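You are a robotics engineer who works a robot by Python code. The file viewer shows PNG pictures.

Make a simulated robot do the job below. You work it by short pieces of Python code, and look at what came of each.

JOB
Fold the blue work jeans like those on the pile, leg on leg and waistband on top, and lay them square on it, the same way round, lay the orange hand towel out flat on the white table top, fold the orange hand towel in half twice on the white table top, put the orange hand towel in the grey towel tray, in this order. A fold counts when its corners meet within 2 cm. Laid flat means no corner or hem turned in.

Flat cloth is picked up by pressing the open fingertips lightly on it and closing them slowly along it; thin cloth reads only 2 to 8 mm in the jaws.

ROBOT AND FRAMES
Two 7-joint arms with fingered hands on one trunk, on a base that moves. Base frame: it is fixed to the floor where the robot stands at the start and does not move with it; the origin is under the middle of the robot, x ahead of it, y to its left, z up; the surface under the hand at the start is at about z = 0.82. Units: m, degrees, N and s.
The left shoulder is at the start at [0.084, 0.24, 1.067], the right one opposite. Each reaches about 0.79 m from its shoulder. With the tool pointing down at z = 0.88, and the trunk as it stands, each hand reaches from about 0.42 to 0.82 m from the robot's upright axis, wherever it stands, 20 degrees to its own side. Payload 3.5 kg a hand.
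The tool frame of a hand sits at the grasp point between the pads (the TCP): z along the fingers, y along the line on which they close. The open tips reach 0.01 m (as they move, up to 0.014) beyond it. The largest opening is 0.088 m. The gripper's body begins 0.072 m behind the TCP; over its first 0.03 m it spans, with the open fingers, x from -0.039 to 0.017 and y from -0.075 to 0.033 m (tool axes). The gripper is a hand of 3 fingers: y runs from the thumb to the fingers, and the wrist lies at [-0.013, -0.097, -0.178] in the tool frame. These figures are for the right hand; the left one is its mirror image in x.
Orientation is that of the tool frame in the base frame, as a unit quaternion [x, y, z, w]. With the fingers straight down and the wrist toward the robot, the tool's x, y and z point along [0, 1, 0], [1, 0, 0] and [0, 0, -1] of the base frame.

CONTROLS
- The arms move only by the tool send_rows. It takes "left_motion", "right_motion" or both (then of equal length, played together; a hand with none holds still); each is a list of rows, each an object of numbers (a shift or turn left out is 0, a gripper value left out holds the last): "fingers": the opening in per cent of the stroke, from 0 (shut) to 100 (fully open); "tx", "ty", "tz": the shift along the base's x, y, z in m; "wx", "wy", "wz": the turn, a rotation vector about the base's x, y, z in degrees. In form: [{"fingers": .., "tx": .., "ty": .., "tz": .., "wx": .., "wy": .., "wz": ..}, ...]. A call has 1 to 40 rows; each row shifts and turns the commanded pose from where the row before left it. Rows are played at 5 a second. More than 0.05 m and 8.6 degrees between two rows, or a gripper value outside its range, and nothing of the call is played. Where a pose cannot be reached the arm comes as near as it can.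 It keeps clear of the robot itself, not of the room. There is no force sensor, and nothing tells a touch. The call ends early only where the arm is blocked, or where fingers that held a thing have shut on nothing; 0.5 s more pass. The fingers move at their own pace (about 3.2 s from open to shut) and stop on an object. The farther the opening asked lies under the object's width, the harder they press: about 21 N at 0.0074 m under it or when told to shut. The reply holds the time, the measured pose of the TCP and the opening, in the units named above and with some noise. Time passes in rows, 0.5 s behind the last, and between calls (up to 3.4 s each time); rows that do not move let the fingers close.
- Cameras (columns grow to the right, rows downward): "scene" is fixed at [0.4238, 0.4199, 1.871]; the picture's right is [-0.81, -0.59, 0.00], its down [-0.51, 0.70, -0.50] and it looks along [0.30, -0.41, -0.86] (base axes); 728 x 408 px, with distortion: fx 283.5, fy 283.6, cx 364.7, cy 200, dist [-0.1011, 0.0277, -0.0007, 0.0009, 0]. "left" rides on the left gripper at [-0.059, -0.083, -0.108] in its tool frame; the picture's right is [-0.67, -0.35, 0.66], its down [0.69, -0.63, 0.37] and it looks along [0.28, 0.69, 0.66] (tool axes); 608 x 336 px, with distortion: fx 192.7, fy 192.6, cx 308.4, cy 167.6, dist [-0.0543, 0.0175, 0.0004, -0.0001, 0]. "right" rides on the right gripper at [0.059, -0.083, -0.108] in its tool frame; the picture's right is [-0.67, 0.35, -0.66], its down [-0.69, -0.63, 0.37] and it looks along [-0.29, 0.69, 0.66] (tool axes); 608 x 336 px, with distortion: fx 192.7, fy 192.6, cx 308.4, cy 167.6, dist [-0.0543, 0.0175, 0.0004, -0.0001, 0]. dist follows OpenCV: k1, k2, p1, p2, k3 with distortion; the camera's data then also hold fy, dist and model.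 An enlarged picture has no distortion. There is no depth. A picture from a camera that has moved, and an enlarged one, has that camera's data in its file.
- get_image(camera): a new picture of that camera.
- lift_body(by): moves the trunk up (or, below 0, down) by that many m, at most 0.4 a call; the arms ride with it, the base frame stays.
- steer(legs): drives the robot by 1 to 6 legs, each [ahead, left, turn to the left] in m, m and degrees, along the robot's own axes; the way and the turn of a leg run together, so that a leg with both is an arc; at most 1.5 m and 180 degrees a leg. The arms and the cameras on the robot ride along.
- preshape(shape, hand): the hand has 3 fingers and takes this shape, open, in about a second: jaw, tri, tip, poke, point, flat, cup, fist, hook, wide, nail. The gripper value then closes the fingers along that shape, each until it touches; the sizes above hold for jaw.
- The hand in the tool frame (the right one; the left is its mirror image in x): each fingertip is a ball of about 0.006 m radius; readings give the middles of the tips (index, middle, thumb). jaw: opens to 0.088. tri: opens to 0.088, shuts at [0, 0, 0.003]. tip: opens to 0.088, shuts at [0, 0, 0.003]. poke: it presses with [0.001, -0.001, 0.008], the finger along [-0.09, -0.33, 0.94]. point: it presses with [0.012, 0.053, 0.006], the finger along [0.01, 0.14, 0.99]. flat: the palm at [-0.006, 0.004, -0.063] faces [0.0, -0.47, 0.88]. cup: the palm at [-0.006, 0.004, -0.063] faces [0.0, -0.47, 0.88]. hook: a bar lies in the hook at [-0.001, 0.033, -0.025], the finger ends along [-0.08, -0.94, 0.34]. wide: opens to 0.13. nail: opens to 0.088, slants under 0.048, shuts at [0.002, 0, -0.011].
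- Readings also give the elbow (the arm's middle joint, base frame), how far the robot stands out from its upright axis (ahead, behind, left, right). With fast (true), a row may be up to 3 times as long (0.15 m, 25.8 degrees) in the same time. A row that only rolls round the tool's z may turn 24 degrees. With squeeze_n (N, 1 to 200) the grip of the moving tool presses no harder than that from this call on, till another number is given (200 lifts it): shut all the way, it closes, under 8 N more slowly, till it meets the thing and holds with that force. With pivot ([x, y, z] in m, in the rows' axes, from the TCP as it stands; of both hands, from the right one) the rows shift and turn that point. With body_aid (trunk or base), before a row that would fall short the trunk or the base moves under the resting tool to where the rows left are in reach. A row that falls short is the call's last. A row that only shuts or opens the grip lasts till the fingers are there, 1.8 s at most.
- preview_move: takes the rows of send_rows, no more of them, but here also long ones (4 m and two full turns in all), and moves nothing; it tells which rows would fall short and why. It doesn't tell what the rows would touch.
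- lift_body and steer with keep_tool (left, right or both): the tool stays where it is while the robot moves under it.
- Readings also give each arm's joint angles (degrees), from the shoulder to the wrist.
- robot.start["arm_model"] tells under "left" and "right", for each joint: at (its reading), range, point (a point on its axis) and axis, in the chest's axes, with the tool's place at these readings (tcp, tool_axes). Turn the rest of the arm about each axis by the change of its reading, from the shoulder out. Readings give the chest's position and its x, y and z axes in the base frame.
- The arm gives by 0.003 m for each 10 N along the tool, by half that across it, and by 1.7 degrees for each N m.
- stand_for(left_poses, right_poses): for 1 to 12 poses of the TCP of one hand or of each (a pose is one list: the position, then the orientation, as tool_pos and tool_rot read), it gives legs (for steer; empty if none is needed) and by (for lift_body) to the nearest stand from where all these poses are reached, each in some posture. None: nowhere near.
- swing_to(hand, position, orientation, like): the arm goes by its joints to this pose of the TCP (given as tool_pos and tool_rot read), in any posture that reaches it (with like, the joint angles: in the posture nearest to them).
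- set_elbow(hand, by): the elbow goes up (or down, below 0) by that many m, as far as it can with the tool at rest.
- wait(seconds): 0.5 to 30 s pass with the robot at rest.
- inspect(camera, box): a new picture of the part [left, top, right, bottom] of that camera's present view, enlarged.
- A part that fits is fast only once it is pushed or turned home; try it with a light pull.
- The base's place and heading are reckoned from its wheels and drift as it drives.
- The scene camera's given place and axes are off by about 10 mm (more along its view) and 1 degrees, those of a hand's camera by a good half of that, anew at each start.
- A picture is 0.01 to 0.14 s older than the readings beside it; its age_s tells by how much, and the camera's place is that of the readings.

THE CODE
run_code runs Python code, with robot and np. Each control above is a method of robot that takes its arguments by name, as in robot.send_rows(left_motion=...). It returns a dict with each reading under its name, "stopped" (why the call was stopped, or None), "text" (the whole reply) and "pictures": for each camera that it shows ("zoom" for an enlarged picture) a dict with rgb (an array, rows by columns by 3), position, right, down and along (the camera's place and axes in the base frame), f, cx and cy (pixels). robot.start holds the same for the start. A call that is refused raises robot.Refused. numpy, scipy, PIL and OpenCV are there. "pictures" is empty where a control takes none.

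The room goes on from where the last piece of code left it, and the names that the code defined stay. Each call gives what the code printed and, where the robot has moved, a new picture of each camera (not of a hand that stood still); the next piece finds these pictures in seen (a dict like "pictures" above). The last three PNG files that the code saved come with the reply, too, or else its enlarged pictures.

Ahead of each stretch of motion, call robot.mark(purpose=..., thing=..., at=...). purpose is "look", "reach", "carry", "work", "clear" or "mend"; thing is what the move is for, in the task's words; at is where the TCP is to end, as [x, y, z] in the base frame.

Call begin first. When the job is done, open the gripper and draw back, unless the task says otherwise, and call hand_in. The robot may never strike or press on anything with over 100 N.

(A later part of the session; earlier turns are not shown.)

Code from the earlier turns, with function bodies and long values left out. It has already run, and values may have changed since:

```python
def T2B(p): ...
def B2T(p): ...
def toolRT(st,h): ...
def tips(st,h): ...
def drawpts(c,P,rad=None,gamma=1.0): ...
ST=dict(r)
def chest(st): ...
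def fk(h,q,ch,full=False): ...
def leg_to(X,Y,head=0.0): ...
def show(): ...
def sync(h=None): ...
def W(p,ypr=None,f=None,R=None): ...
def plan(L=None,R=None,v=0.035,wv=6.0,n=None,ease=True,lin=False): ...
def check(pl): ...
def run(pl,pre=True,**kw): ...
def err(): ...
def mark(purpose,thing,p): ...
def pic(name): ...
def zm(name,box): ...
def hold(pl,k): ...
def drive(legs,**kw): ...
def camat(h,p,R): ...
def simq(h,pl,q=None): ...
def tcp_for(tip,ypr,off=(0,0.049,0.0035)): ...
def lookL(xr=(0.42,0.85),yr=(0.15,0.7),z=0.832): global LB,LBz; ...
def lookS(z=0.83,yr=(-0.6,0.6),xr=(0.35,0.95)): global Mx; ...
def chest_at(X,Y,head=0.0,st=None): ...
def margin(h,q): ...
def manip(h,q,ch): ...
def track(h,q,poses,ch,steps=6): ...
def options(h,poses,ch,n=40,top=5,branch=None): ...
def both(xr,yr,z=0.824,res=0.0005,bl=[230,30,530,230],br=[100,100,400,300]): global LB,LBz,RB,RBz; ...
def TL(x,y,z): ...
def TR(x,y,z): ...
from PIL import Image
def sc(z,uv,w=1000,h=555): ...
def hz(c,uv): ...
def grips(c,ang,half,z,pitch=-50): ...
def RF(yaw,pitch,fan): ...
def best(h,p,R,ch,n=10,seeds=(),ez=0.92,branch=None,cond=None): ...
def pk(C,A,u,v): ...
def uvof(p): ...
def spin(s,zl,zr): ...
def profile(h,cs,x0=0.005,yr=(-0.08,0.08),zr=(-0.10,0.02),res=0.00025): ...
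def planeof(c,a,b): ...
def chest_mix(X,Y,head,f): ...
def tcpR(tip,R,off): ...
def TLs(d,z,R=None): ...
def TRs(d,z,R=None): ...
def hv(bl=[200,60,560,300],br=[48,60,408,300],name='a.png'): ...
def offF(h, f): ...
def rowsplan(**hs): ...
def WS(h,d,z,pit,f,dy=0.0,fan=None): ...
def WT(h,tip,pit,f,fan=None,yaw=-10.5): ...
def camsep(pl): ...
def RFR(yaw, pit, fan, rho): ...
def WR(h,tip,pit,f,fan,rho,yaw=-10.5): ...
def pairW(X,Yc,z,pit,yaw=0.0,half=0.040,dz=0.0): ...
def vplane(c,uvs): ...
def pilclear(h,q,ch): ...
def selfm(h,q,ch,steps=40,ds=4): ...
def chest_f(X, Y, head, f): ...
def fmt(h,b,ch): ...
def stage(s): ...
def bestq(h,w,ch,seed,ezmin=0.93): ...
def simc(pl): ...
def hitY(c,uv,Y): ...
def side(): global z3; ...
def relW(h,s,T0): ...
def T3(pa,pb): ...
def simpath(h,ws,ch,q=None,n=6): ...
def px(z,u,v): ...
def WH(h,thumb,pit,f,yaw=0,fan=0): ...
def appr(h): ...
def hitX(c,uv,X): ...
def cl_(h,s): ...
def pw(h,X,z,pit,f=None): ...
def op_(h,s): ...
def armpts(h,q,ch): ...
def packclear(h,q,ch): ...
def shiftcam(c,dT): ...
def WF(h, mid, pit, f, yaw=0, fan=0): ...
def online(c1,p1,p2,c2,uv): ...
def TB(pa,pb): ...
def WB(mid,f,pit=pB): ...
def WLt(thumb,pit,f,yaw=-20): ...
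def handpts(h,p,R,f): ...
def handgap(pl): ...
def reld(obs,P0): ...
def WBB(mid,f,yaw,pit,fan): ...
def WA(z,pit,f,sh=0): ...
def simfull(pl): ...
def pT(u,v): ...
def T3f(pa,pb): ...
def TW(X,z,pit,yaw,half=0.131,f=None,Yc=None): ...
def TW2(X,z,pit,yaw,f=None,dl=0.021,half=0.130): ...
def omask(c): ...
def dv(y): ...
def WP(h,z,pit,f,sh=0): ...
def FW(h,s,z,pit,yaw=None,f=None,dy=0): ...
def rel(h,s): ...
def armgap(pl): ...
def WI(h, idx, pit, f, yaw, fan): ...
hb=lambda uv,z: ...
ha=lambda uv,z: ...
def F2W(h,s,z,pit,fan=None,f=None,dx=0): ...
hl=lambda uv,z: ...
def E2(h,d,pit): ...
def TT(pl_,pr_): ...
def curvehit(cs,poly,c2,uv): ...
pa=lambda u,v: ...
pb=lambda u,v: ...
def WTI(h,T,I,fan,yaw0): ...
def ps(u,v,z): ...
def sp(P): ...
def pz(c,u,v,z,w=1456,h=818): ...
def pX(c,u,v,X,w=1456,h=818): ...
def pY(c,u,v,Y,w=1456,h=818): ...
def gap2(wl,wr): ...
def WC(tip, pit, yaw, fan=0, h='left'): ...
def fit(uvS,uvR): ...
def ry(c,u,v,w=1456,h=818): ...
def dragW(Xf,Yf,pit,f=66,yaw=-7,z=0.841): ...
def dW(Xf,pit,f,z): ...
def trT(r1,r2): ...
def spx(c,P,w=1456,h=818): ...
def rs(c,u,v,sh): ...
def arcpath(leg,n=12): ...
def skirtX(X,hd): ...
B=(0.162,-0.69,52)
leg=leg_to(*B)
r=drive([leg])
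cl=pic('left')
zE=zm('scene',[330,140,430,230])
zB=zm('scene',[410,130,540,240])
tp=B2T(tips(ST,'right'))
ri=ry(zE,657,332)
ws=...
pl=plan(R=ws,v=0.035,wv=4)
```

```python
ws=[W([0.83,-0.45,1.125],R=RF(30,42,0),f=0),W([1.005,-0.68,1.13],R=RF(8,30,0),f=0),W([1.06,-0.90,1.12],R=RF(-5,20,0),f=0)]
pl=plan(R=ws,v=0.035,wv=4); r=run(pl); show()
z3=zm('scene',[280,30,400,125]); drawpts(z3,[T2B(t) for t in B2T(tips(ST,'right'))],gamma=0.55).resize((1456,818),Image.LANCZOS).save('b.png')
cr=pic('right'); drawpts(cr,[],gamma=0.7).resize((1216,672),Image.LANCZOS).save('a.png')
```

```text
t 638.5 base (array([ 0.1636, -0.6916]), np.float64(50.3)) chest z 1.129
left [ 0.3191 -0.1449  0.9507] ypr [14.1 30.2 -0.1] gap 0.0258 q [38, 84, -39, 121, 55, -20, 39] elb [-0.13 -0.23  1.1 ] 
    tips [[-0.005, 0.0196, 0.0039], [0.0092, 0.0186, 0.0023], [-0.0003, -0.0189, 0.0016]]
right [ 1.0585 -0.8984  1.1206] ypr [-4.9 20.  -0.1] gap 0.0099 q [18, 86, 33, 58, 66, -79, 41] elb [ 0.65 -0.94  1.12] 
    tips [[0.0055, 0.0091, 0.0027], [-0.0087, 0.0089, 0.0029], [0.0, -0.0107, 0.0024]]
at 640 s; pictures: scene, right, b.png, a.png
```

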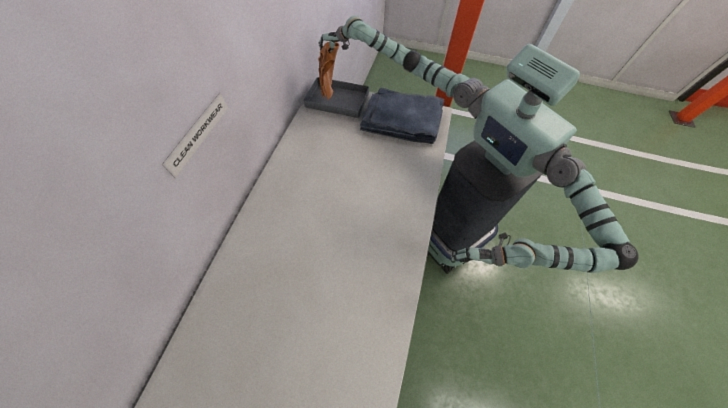

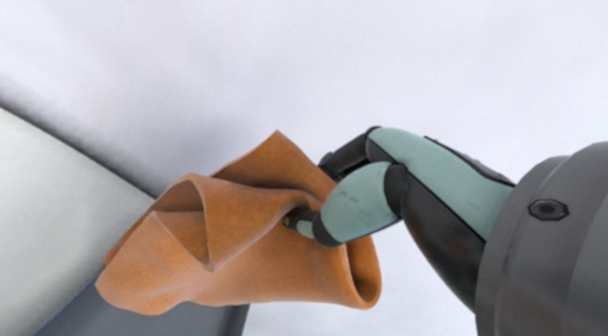

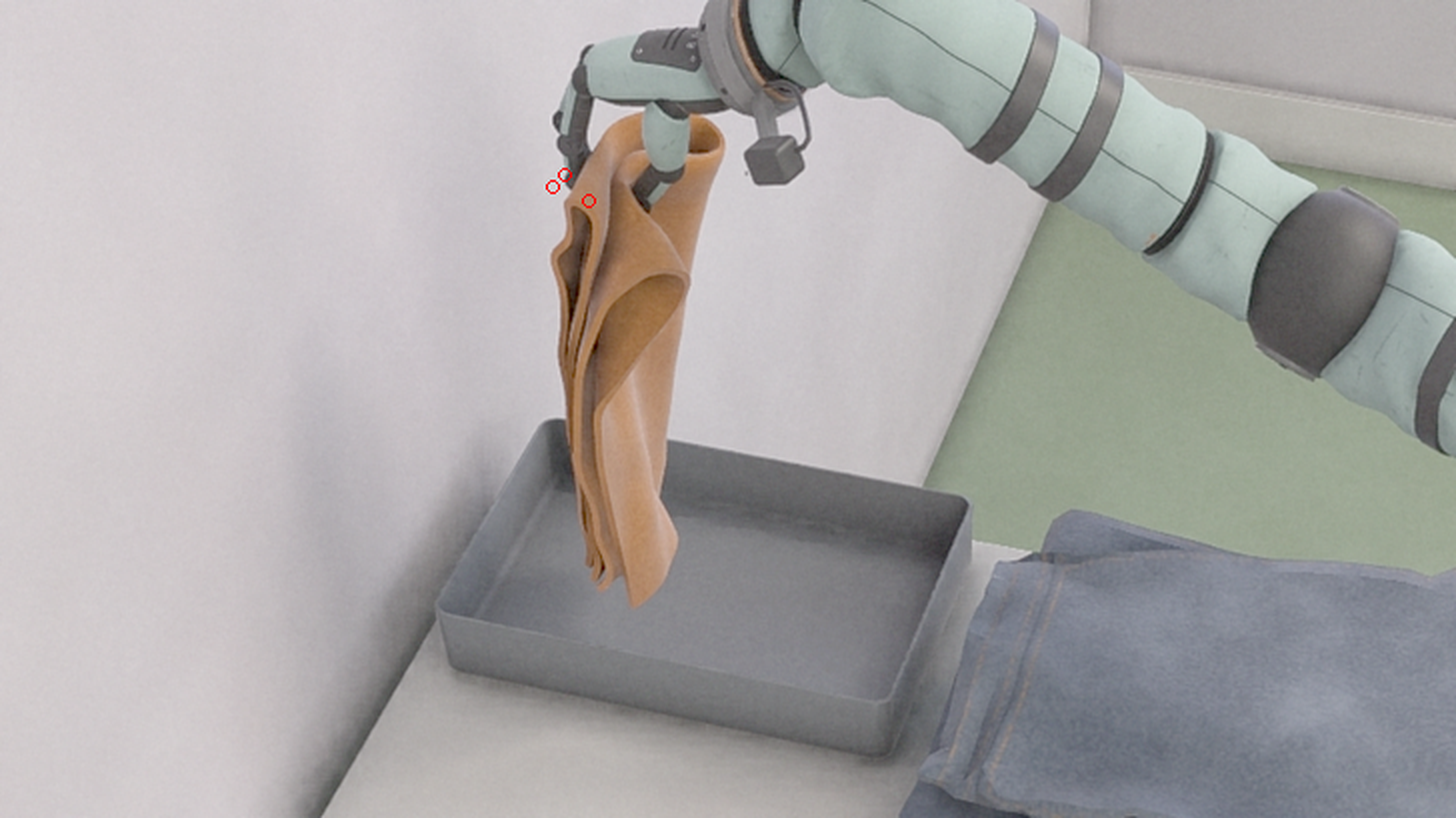

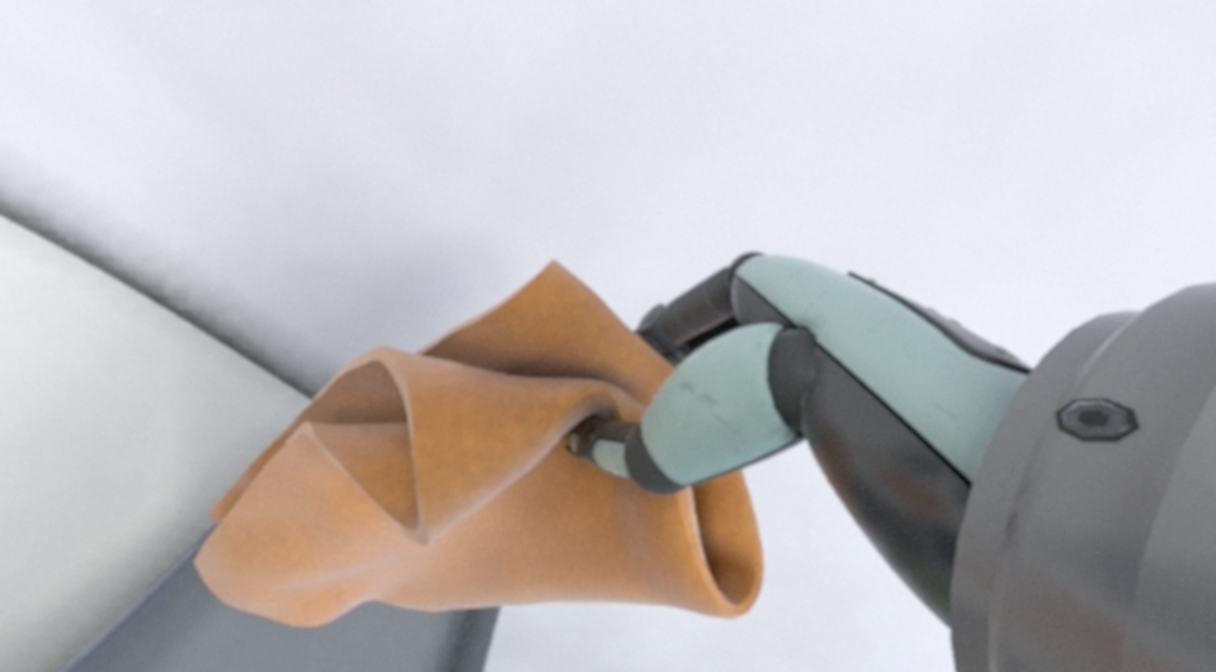

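```python
print('left rim',[pz(cr,u,v,0.868,1216,672)[:2].tolist() for u,v in [(68,668),(130,606),(198,543)]])
print('far rim',[pz(cr,u,v,0.868,1216,672)[:2].tolist() for u,v in [(500,612),(485,668)]])
print('table back',[pz(cr,u,v,0.8175,1216,672)[:2].tolist() for u,v in [(3,216),(160,303),(310,396)]])
b=zm('right',[60,220,280,336]); drawpts(b,[],gamma=0.6).resize((1456,818),Image.LANCZOS).save('a.png')
z4=zm('scene',[305,30,355,100]); drawpts(z4,[T2B(t) for t in B2T(tips(ST,'right'))],gamma=0.55).resize((1456,818),Image.LANCZOS).save('b.png')
print('scene rim',[pz(z3,*uv,0.868)[:2].tolist() for uv in [(434,610),(885,705),(975,497),(547,416)]])
```

```text
left rim [[1.0076, -0.8231], [1.0289, -0.8212], [1.06, -0.8216]]
far rim [[1.0991, -1.0302], [1.0601, -1.0304]]
table back [[1.2042, -0.5744], [1.2064, -0.6665], [1.2086, -0.7972]]
scene rim [[1.1614, -0.8228], [0.8583, -0.8169], [0.8538, -1.0232], [1.1582, -1.0259]]
at 640 s; pictures: a.png, b.png
```

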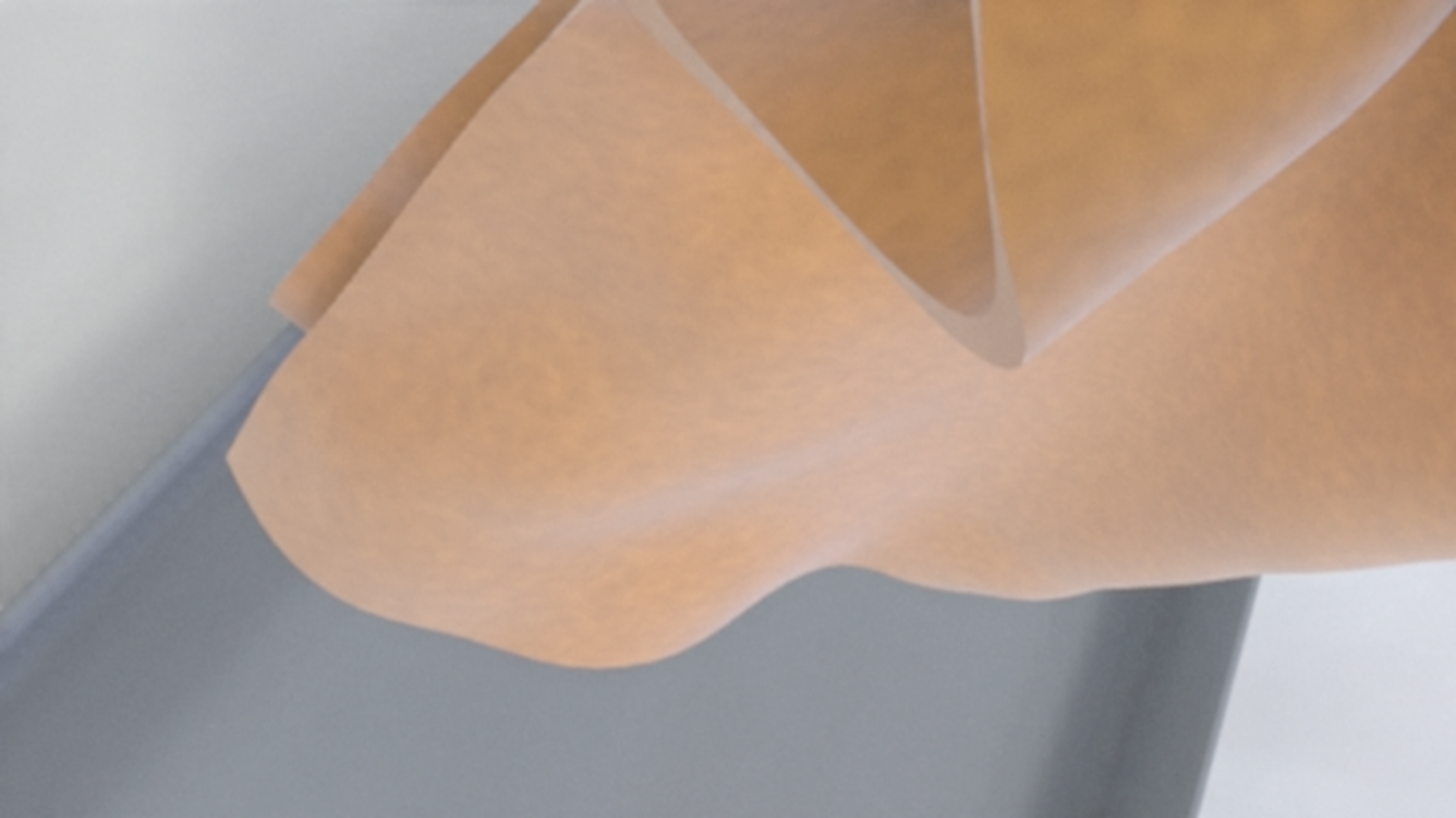

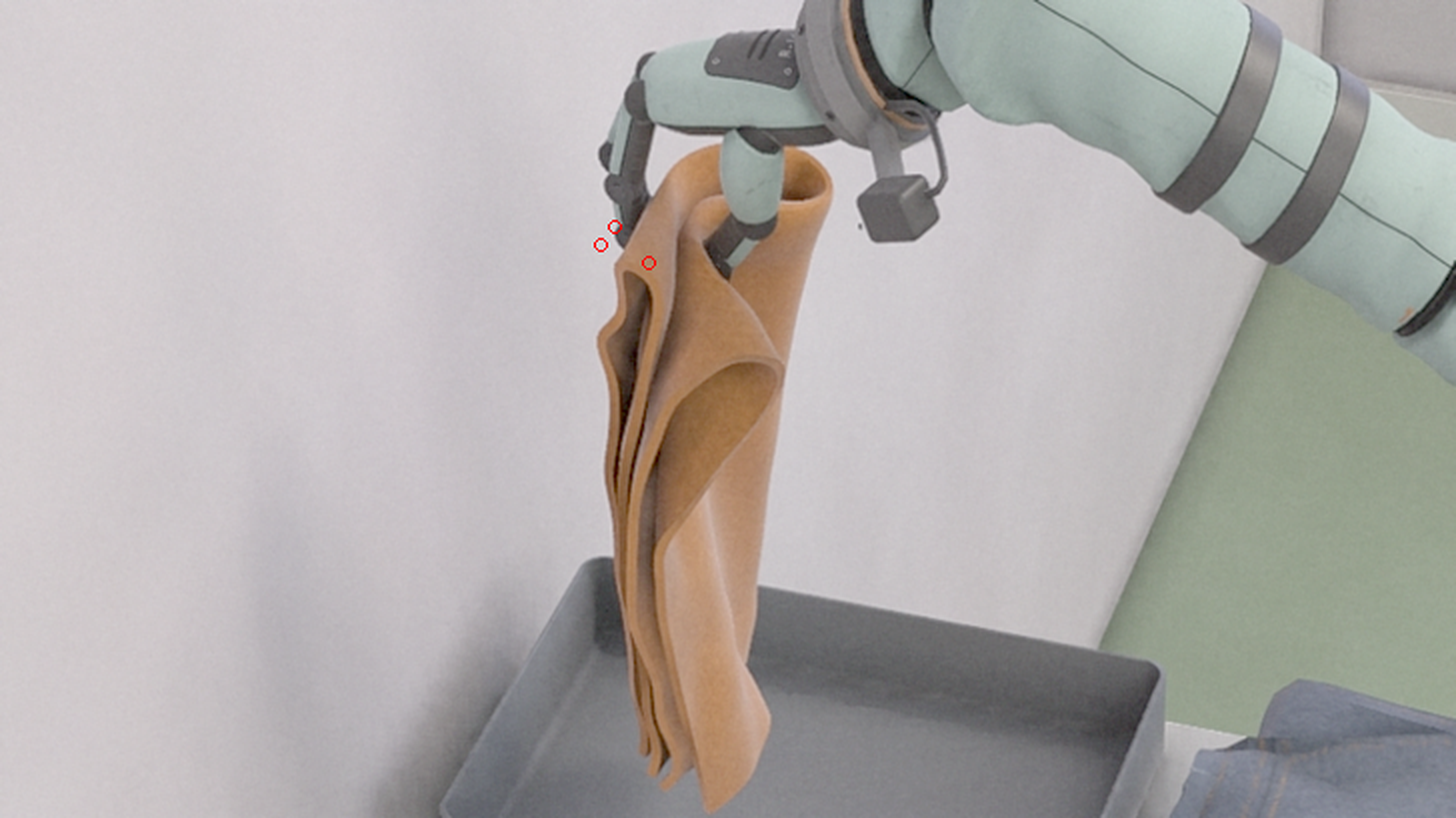

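```python
sh=np.array([0.021,-0.002,0]); P0=B2T(toolRT(ST,'right')[0])
for nm,r_,s in [('L1',(228,458),(710,812)),('L2/3',(270,302),(665,788)),('L2/3b',(270,302),(650,774)),('bulge',(600,668),(768,722)),('lapel',(1020,366),(783,365))]:
    x,e=trT(ry(b,*r_),rs(z4,*s,sh)); print(nm,x.round(3),(x-P0).round(3),round(e,4))
for z in (0.90,0.91,0.92): print('hem',z,[(pz(b,u,v,z)-P0)[:2].round(3).tolist() for u,v in [(400,622),(600,668),(840,566),(1030,600)]])
print('flip',(trT(ry(cr,555,262,1216,672),rs(z4,635,265,sh))[0]-P0).round(3))
```

```text
L1 [ 1.042 -0.828  0.898] [-0.017  0.07  -0.223] 0.0043
L2/3 [ 1.056 -0.817  0.916] [-0.002  0.081 -0.204] 0.0079
L2/3b [ 1.058 -0.817  0.922] [-0.     0.081 -0.199] 0.0161
bulge [ 1.035 -0.892  0.901] [-0.024  0.007 -0.22 ] 0.004
lapel [ 1.    -0.865  1.102] [-0.059  0.033 -0.019] 0.0047
hem 0.9 [[-0.029, 0.036], [-0.026, 0.006], [-0.001, -0.021], [0.007, -0.06]]
hem 0.91 [[-0.032, 0.037], [-0.028, 0.008], [-0.005, -0.019], [0.003, -0.056]]
hem 0.92 [[-0.034, 0.038], [-0.031, 0.01], [-0.008, -0.016], [-0.001, -0.052]]
flip [-0.006  0.054  0.03 ]
at 640 s; pictures: none, as the robot has not moved
```

```python
ch=chest(ST); print('shoulder',B2T(fk('right',np.array(ST['right_joint angles']),ch,True)[2][1]).round(3))
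for X,pit,yw in [(1.14,30,-10),(1.15,30,-10),(1.15,38,-12),(1.16,38,-12),(1.16,45,-15),(1.17,45,-15)]:
    pl=plan(R=[W([X,-0.925,1.05],R=RF(yw,pit,0),f=0)],v=0.02,wv=4); o=simq('right',pl)[-1]
    print(X,pit,yw,o[0].astype(int).tolist(),round(float(o[3]),4),[l[:70] for l in check(pl)])
```

```text
shoulder [ 0.392 -0.796  1.123]
1.14 30 -10 [45, 80, 10, 26, 45, -42, 25] 0.0001 ['every row is in reach']
1.15 30 -10 [61, 79, 6, 11, 42, -34, 11] 0.0035 ['every row is in reach']
1.15 38 -12 [39, 78, 11, 31, 32, -34, 37] 0.0 ['every row is in reach']
1.16 38 -12 [54, 77, 5, 15, 33, -25, 24] 0.0001 ['every row is in reach']
1.16 45 -15 [40, 75, 11, 30, 10, -27, 53] 0.0001 ['every row is in reach']
1.17 45 -15 [57, 75, 2, 11, 5, -15, 46] 0.0013 ['every row is in reach']
at 640 s; pictures: scene
```

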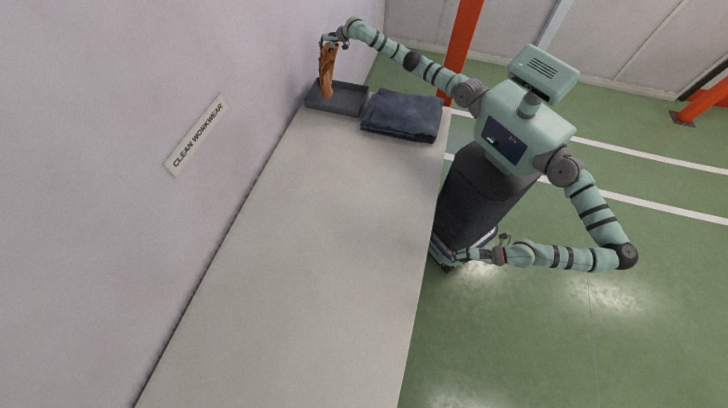

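```python
ws=[W([1.085,-0.928,1.105],R=RF(-7,25,0),f=0),W([1.12,-0.934,1.066],R=RF(-10,32,0),f=0),W([1.152,-0.934,1.050],R=RF(-12,37,0),f=0)]
pl=plan(R=ws,v=0.015,wv=3); print(len(pl['right']['rows']),check(pl))
mark('carry','orange hand towel',[0.95,-0.93,0.86]); r=run(pl); show(); err()
z4=zm('scene',[290,35,375,115]); drawpts(z4,[],gamma=0.55).resize((1456,818),Image.LANCZOS).save('b.png')
cr=pic('right'); drawpts(cr,[],gamma=0.7).resize((1216,672),Image.LANCZOS).save('a.png')
```

```text
11 ['every row is in reach']
t 643.2 base (array([ 0.1636, -0.6916]), np.float64(50.3)) chest z 1.129
left [ 0.3189 -0.1451  0.9509] ypr [14.1 30.2  0.1] gap 0.0258 q [38, 84, -39, 121, 55, -20, 39] elb [-0.13 -0.23  1.1 ] 
    tips [[-0.005, 0.0196, 0.0039], [0.0092, 0.0186, 0.0023], [-0.0003, -0.0189, 0.0016]]
right [ 1.1497 -0.9325  1.0507] ypr [-11.7  36.9  -0.3] gap 0.0082 q [40, 78, 13, 28, 35, -34, 30] elb [ 0.68 -0.88  1.1 ] 
    tips [[0.0046, 0.009, 0.0034], [-0.0098, 0.0088, 0.0028], [-0.0009, -0.0107, 0.0015]]
left meas-cmd mm [-1.3  0.6 -0.2]
right meas-cmd mm [-2.3  1.5  0.7]
at 643 s; pictures: scene, right, b.png, a.png
```

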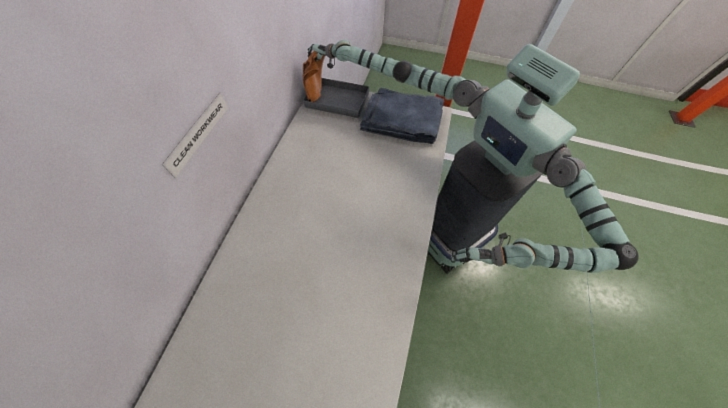

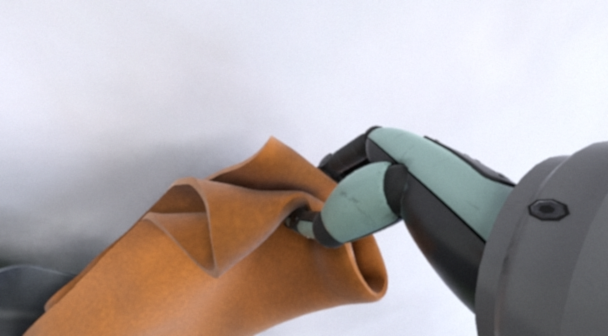

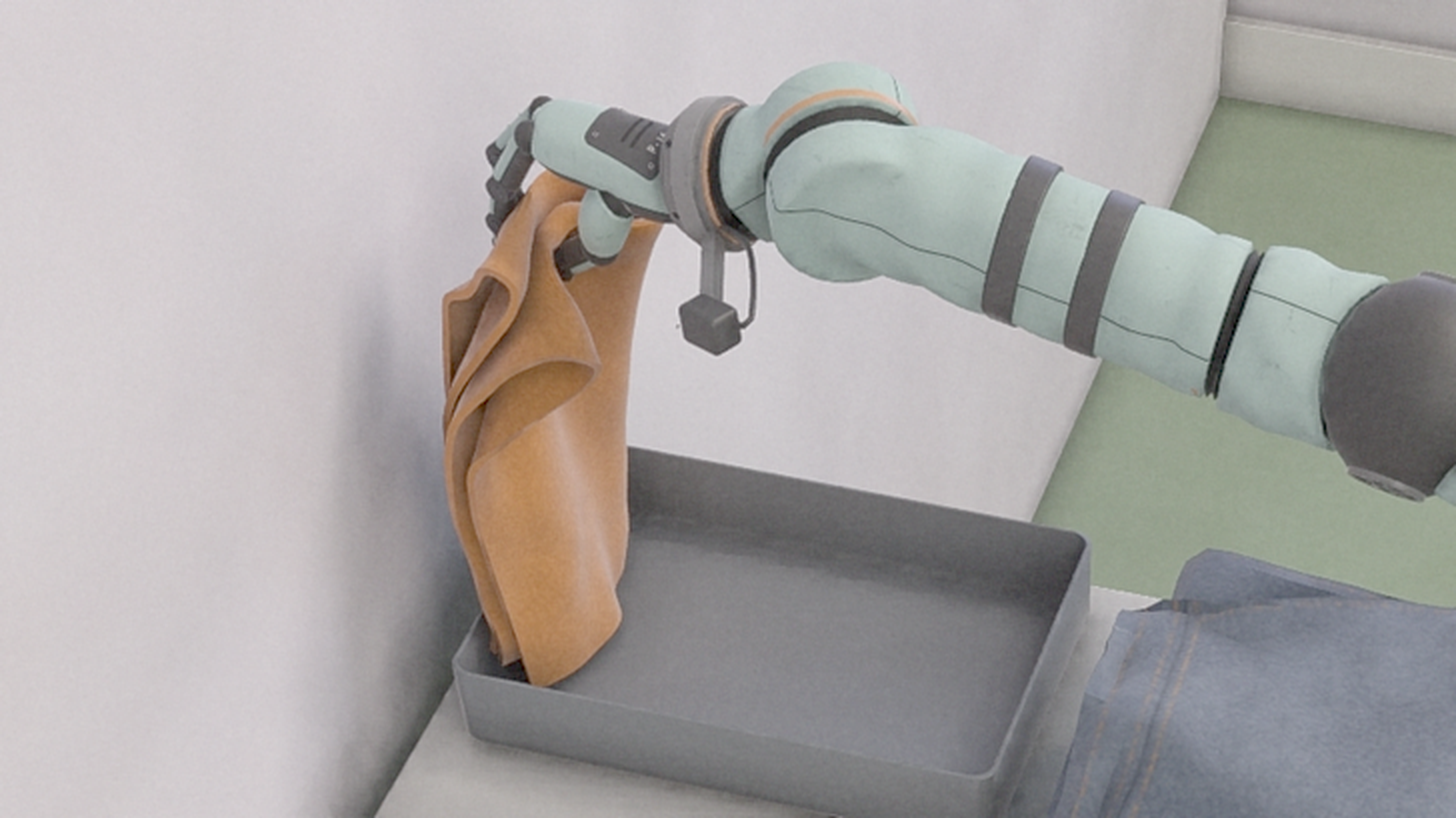

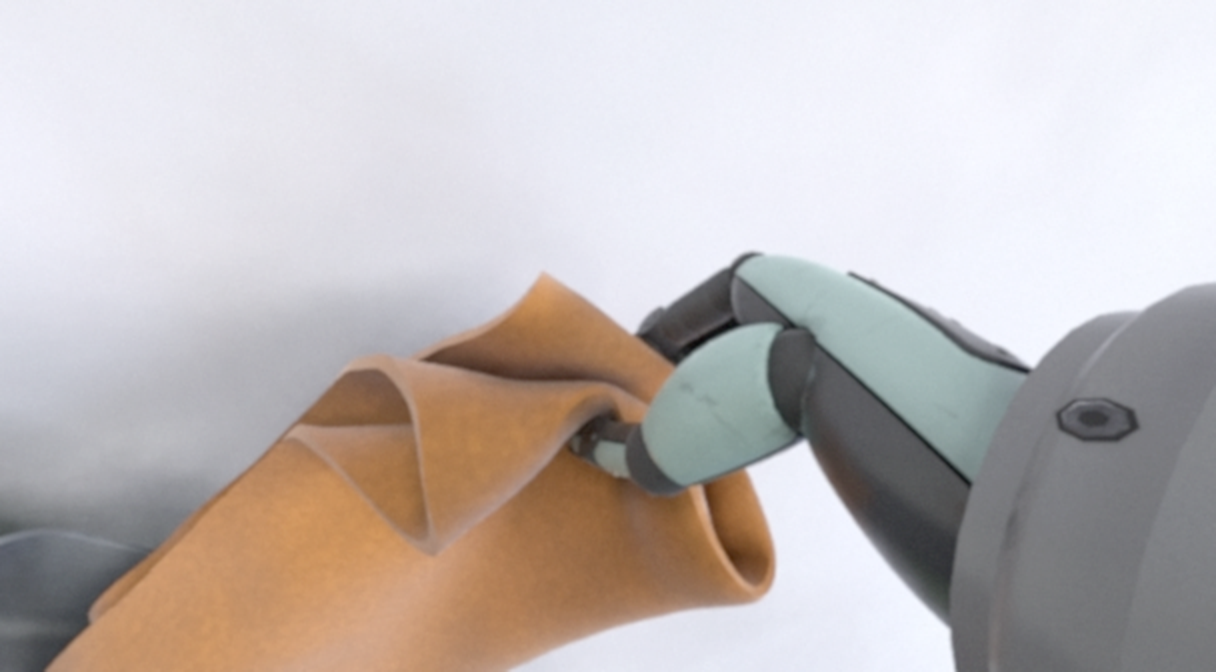

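```python
print('L1 corner',pz(z4,533,685,0.828)+sh,'L2',pz(z4,505,665,0.845)+sh,'bulge',pz(z4,620,618,0.83)+sh,'spine',pz(z4,625,560,0.835)+sh)
ws=[W([1.143,-0.934,1.038],R=RF(-11,36,0),f=0),W([1.115,-0.934,1.022],R=RF(-9,33,0),f=0),W([1.083,-0.934,0.995],R=RF(-6,31,0),f=0)]
pl=plan(R=ws,v=0.011,wv=3); print(len(pl['right']['rows']))
r=run(pl); show()
z4=zm('scene',[290,45,375,115]); drawpts(z4,[],gamma=0.55).resize((1456,818),Image.LANCZOS).save('b.png')
cr=pic('right'); drawpts(cr,[],gamma=0.7).resize((1216,672),Image.LANCZOS).save('a.png')
```

```text
L1 corner [ 1.1578 -0.8664  0.828 ] L2 [ 1.1689 -0.8594  0.845 ] bulge [ 1.1286 -0.9299  0.83  ] spine [ 1.1398 -0.9719  0.835 ]
11
t 645.8 base (array([ 0.1636, -0.6916]), np.float64(50.3)) chest z 1.129
left [ 0.3191 -0.145   0.9507] ypr [14.1 30.2 -0.1] gap 0.0258 q [38, 84, -39, 121, 55, -20, 38] elb [-0.13 -0.23  1.1 ] 
    tips [[-0.005, 0.0196, 0.0039], [0.0092, 0.0186, 0.0023], [-0.0003, -0.0189, 0.0016]]
right [ 1.0806 -0.9323  0.9957] ypr [-5.9 31.1 -0.1] gap 0.0078 q [2, 73, 34, 62, 45, -47, 43] elb [ 0.62 -0.97  1.05] 
    tips [[0.0038, 0.0083, 0.0031], [-0.0098, 0.0088, 0.0028], [-0.0009, -0.0107, 0.0015]]
at 646 s; pictures: scene, right, b.png, a.png
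```

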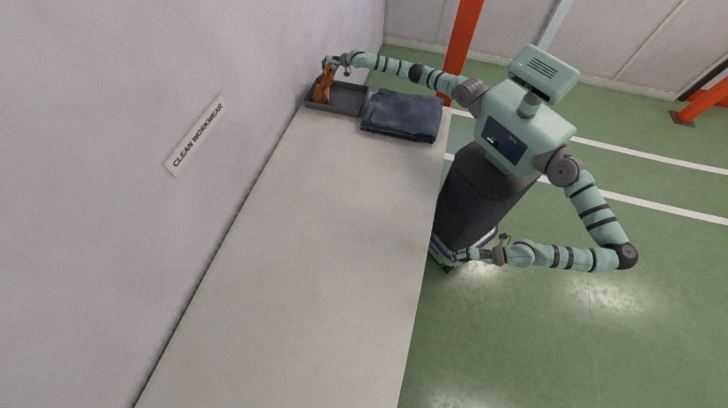

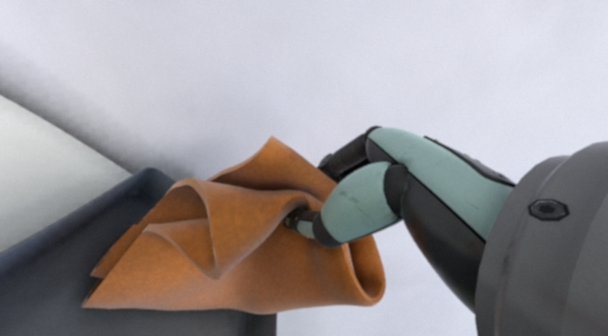

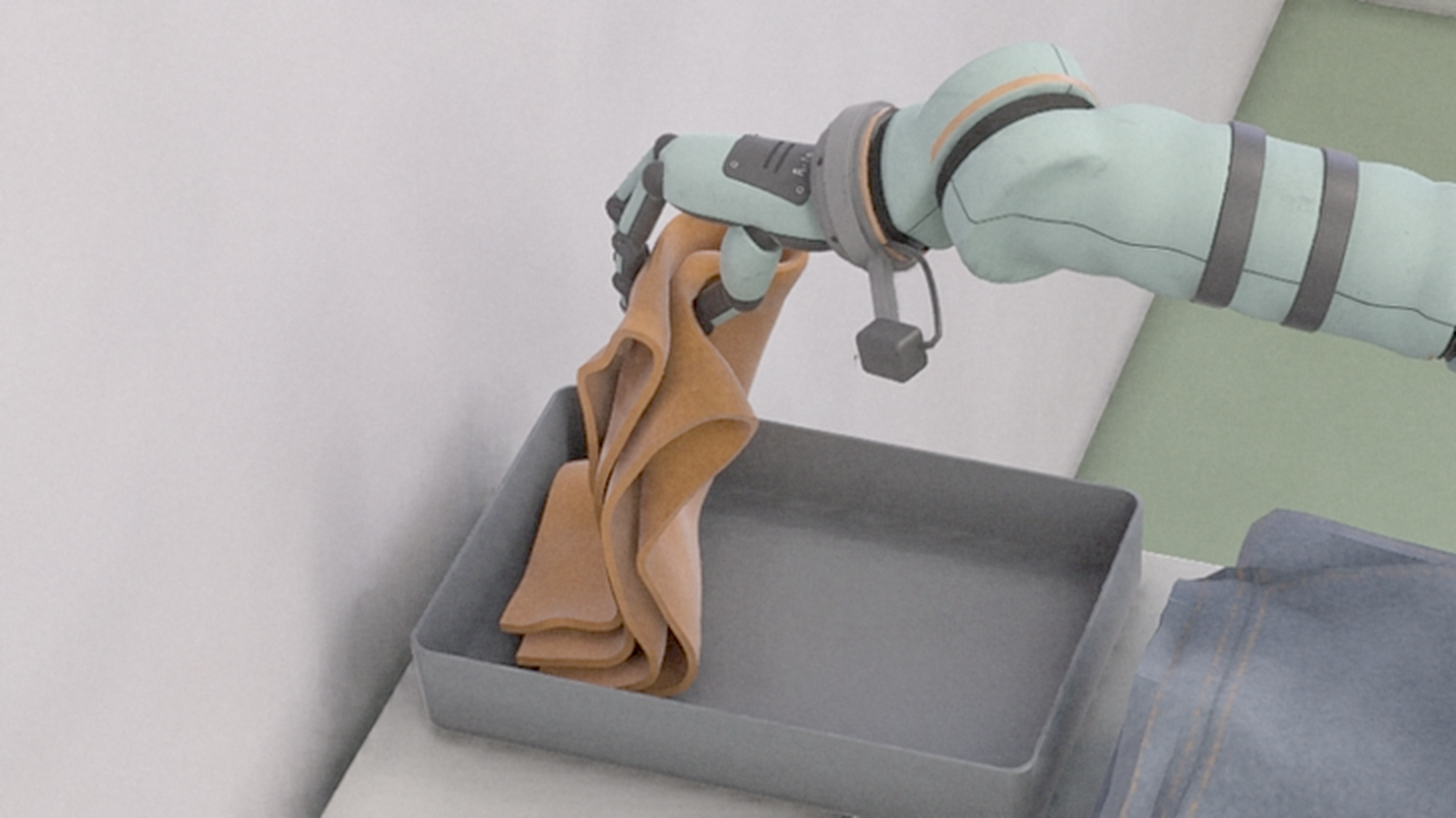

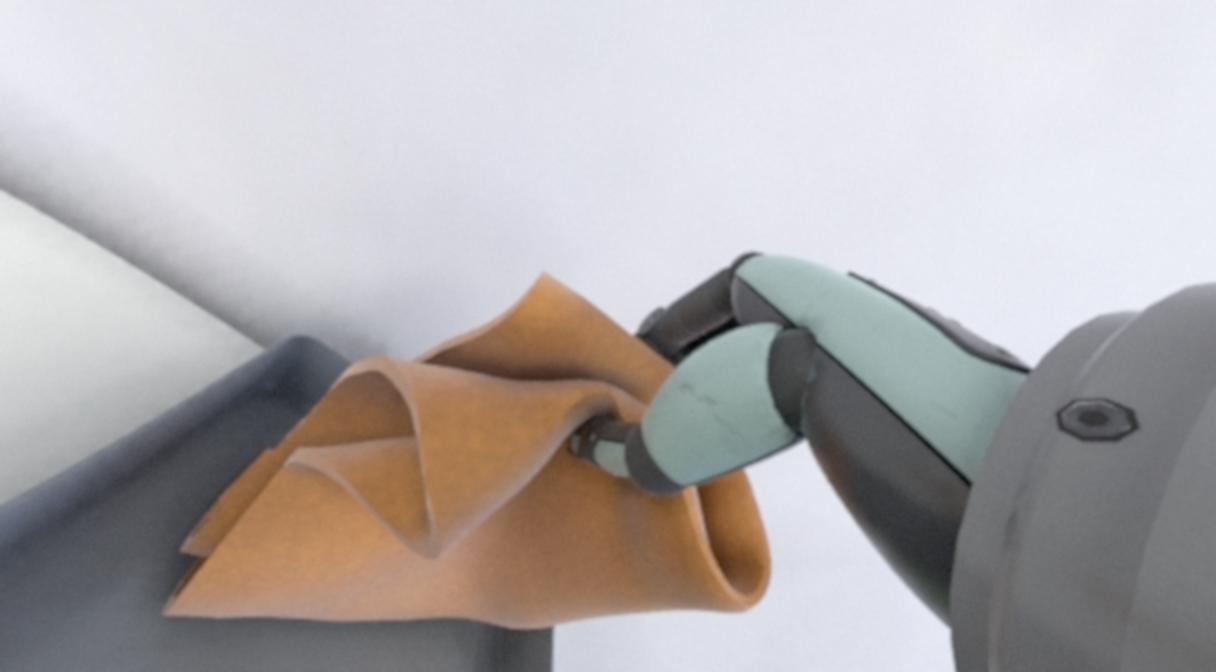

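```python
print('L4',pz(z4,502,625,0.850)+sh,'L3',pz(z4,516,657,0.842)+sh,'L2',pz(z4,540,672,0.834)+sh,'spine end',pz(z4,562,464,0.84)+sh,'L1 bend',pz(z4,690,688,0.826)+sh)
print('right cam: rim corner',pz(cr,300,336,0.868,1216,672),'L1 bend',pz(cr,163,613,0.826,1216,672),'L2 bend',pz(cr,180,550,0.83,1216,672),'spine',pz(cr,530,628,0.83,1216,672),'rim',pz(cr,3,505,0.868,1216,672))
ws=[W([1.04,-0.934,0.957],R=RF(-4,28,0),f=0),W([1.0,-0.934,0.917],R=RF(-2,24,0),f=0)]
pl=plan(R=ws,v=0.014,wv=3); print(len(pl['right']['rows'])); simfull(pl); print(simc(pl)[-1])
def obst(p,R,f):
    P,rr=handpts('right',p,R,f); P=B2T(P)
    lo=np.array([0.48,-1.03,0.8]); hi=np.array([0.862,-0.735,0.92])
    dj=np.linalg.norm(np.maximum(np.maximum(lo-P,P-hi),0),axis=1)-rr
    dr=np.hypot(P[:,0]-0.879,np.maximum(P[:,2]-0.868,0))-rr
    return 'jeans',round(float(dj.min()),3),int(dj.argmin()),'rim',round(float(dr.min()),3),int(dr.argmin())
print(obst(ws[-1]['p'],ws[-1]['R'],10))
r=run(pl); show()
z4=zm('scene',[290,55,375,115]); drawpts(z4,[],gamma=0.55).resize((1456,818),Image.LANCZOS).save('b.png')
cr=pic('right'); drawpts(cr,[],gamma=0.7).resize((1216,672),Image.LANCZOS).save('a.png')
```

```text
L4 [ 1.1559 -0.8698  0.85  ] L3 [ 1.146 -0.859  0.842] L2 [ 1.1356 -0.8606  0.834 ] spine end [ 1.1748 -1.0019  0.84  ] L1 bend [ 1.0656 -0.878   0.826 ]
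right cam: rim corner [ 1.1745 -0.8231  0.868 ] L1 bend [ 1.0626 -0.8706  0.826 ] L2 bend [ 1.0797 -0.8589  0.83  ] spine [ 1.1133 -1.0441  0.83  ] rim [ 1.0557 -0.8206  0.868 ]
11
right maxerr 0.0001 minmargin 51 maxdq 3 tabl 0.187 pack 0.106
     [3, 73, 33, 62, 45, -47, 43] [0.63, -0.97, 1.04]
     [-2, 70, 36, 67, 45, -48, 44] [0.61, -0.98, 1.03]
     [-7, 68, 38, 72, 46, -50, 45] [0.6, -0.99, 1.02]
     [-10, 65, 40, 76, 47, -51, 46] [0.58, -1.0, 1.02]
     [-13, 63, 40, 80, 47, -52, 46] [0.57, -1.01, 1.01]
     [-15, 62, 41, 82, 48, -52, 46] [0.56, -1.02, 1.0]
     [-15, 62, 41, 82, 48, -52, 46] [0.56, -1.02, 1.0]
(np.float64(0.108), 51, np.float64(0.0))
('jeans', 0.039, 11, 'rim', 0.088, 8)
t 648.7 base (array([ 0.1636, -0.6916]), np.float64(50.3)) chest z 1.1298
left [ 0.319  -0.1449  0.9507] ypr [14.1 30.2 -0.1] gap 0.0258 q [38, 84, -39, 121, 55, -20, 38] elb [-0.13 -0.23  1.1 ] 
    tips [[-0.005, 0.0196, 0.0039], [0.0092, 0.0186, 0.0023], [-0.0003, -0.0189, 0.0016]]
right [ 0.9976 -0.9329  0.9174] ypr [-2.1 23.8 -0.3] gap 0.0061 q [-16, 62, 41, 82, 48, -52, 47] elb [ 0.56 -1.02  1.01] 
    tips [[0.0049, 0.0079, 0.0031], [-0.009, 0.0082, 0.0024], [-0.0003, -0.0121, 0.0034]]
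at 649 s; pictures: scene, right, b.png, a.png
```

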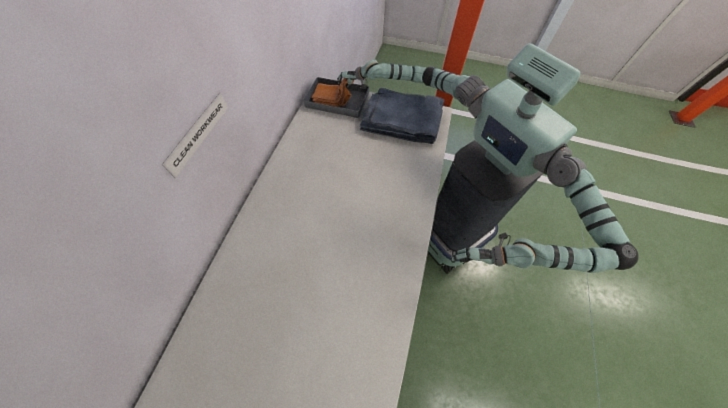

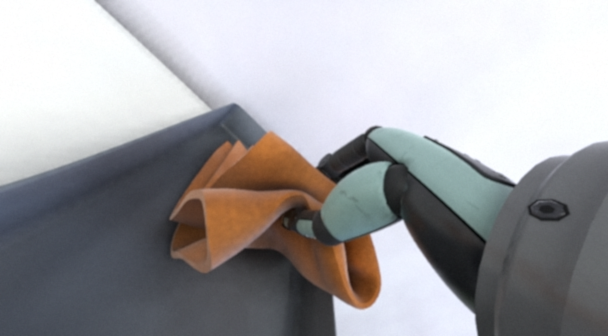

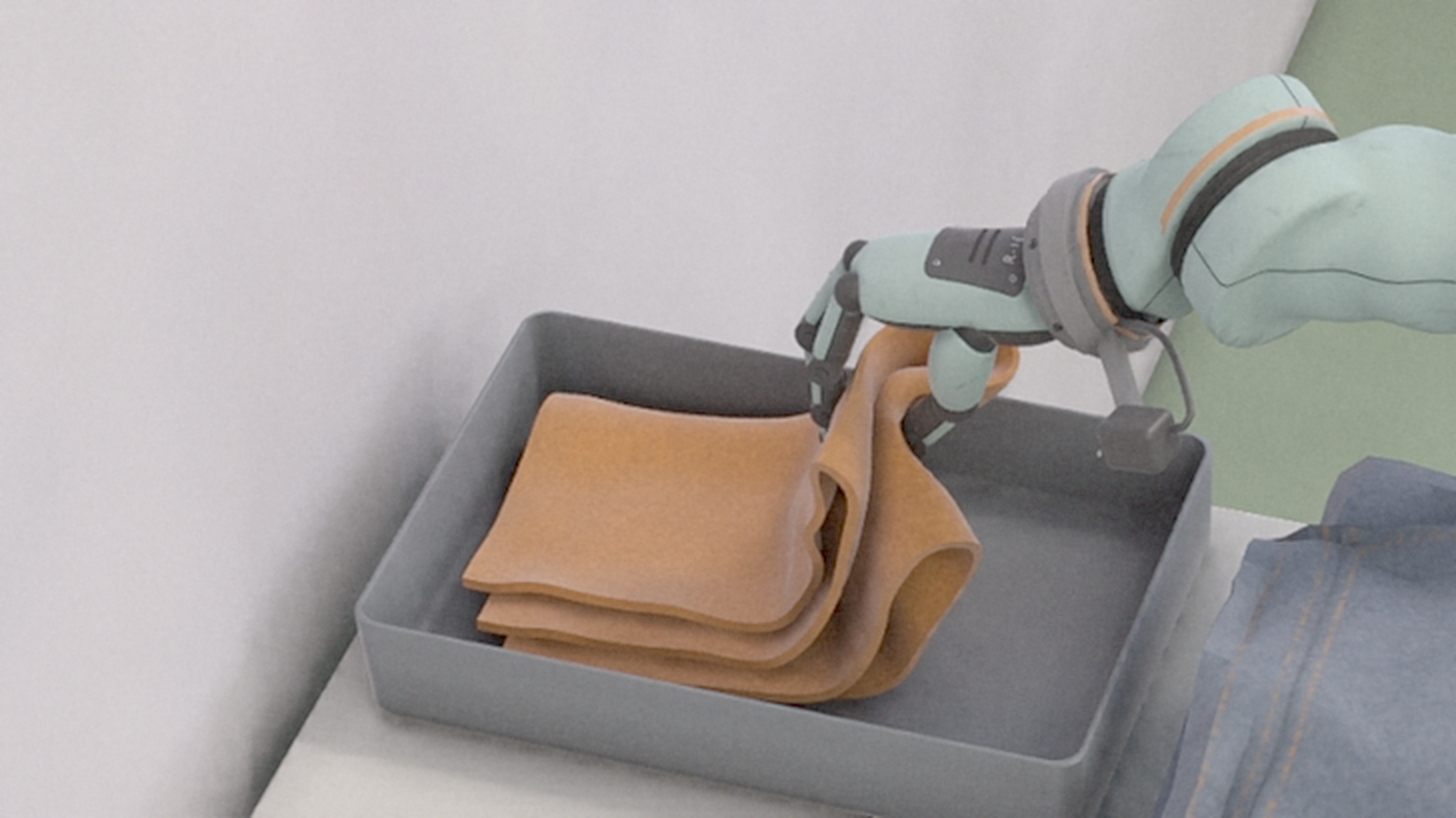

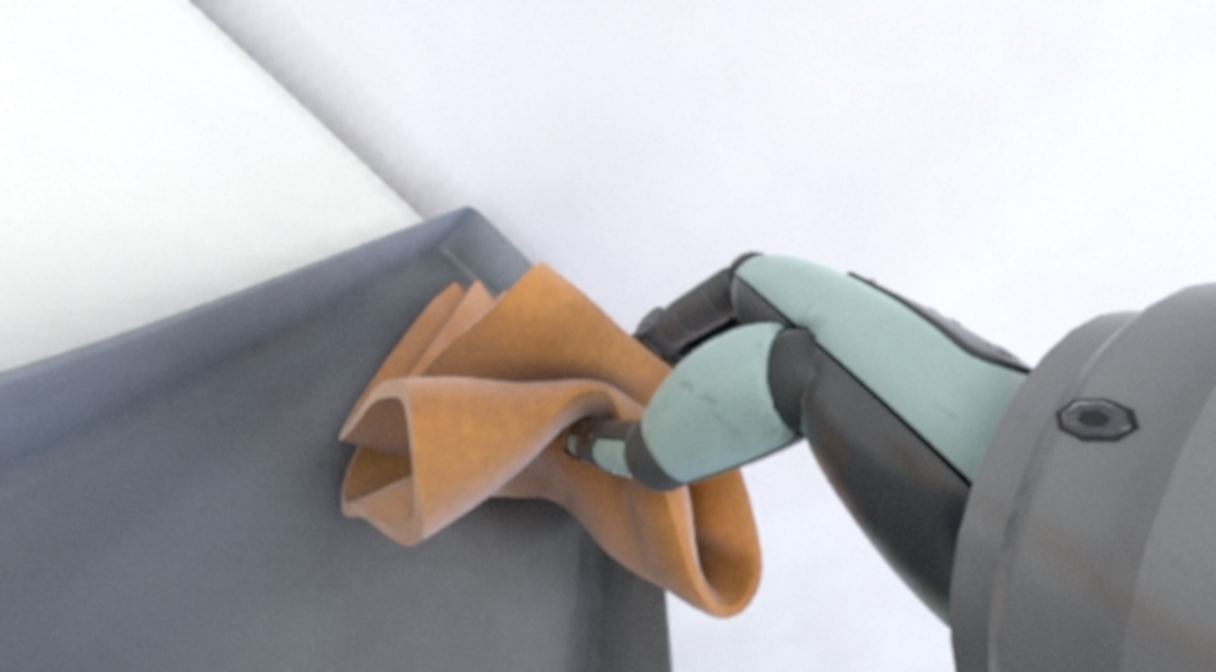

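```python
b=zm('right',[160,115,290,240]); drawpts(b,[],gamma=0.55).resize((1456,818),Image.LANCZOS).save('a.png')
z5=zm('scene',[303,78,353,110]); drawpts(z5,[],gamma=0.55).resize((1456,818),Image.LANCZOS).save('b.png')
```

```text
at 649 s; pictures: a.png, b.png
```

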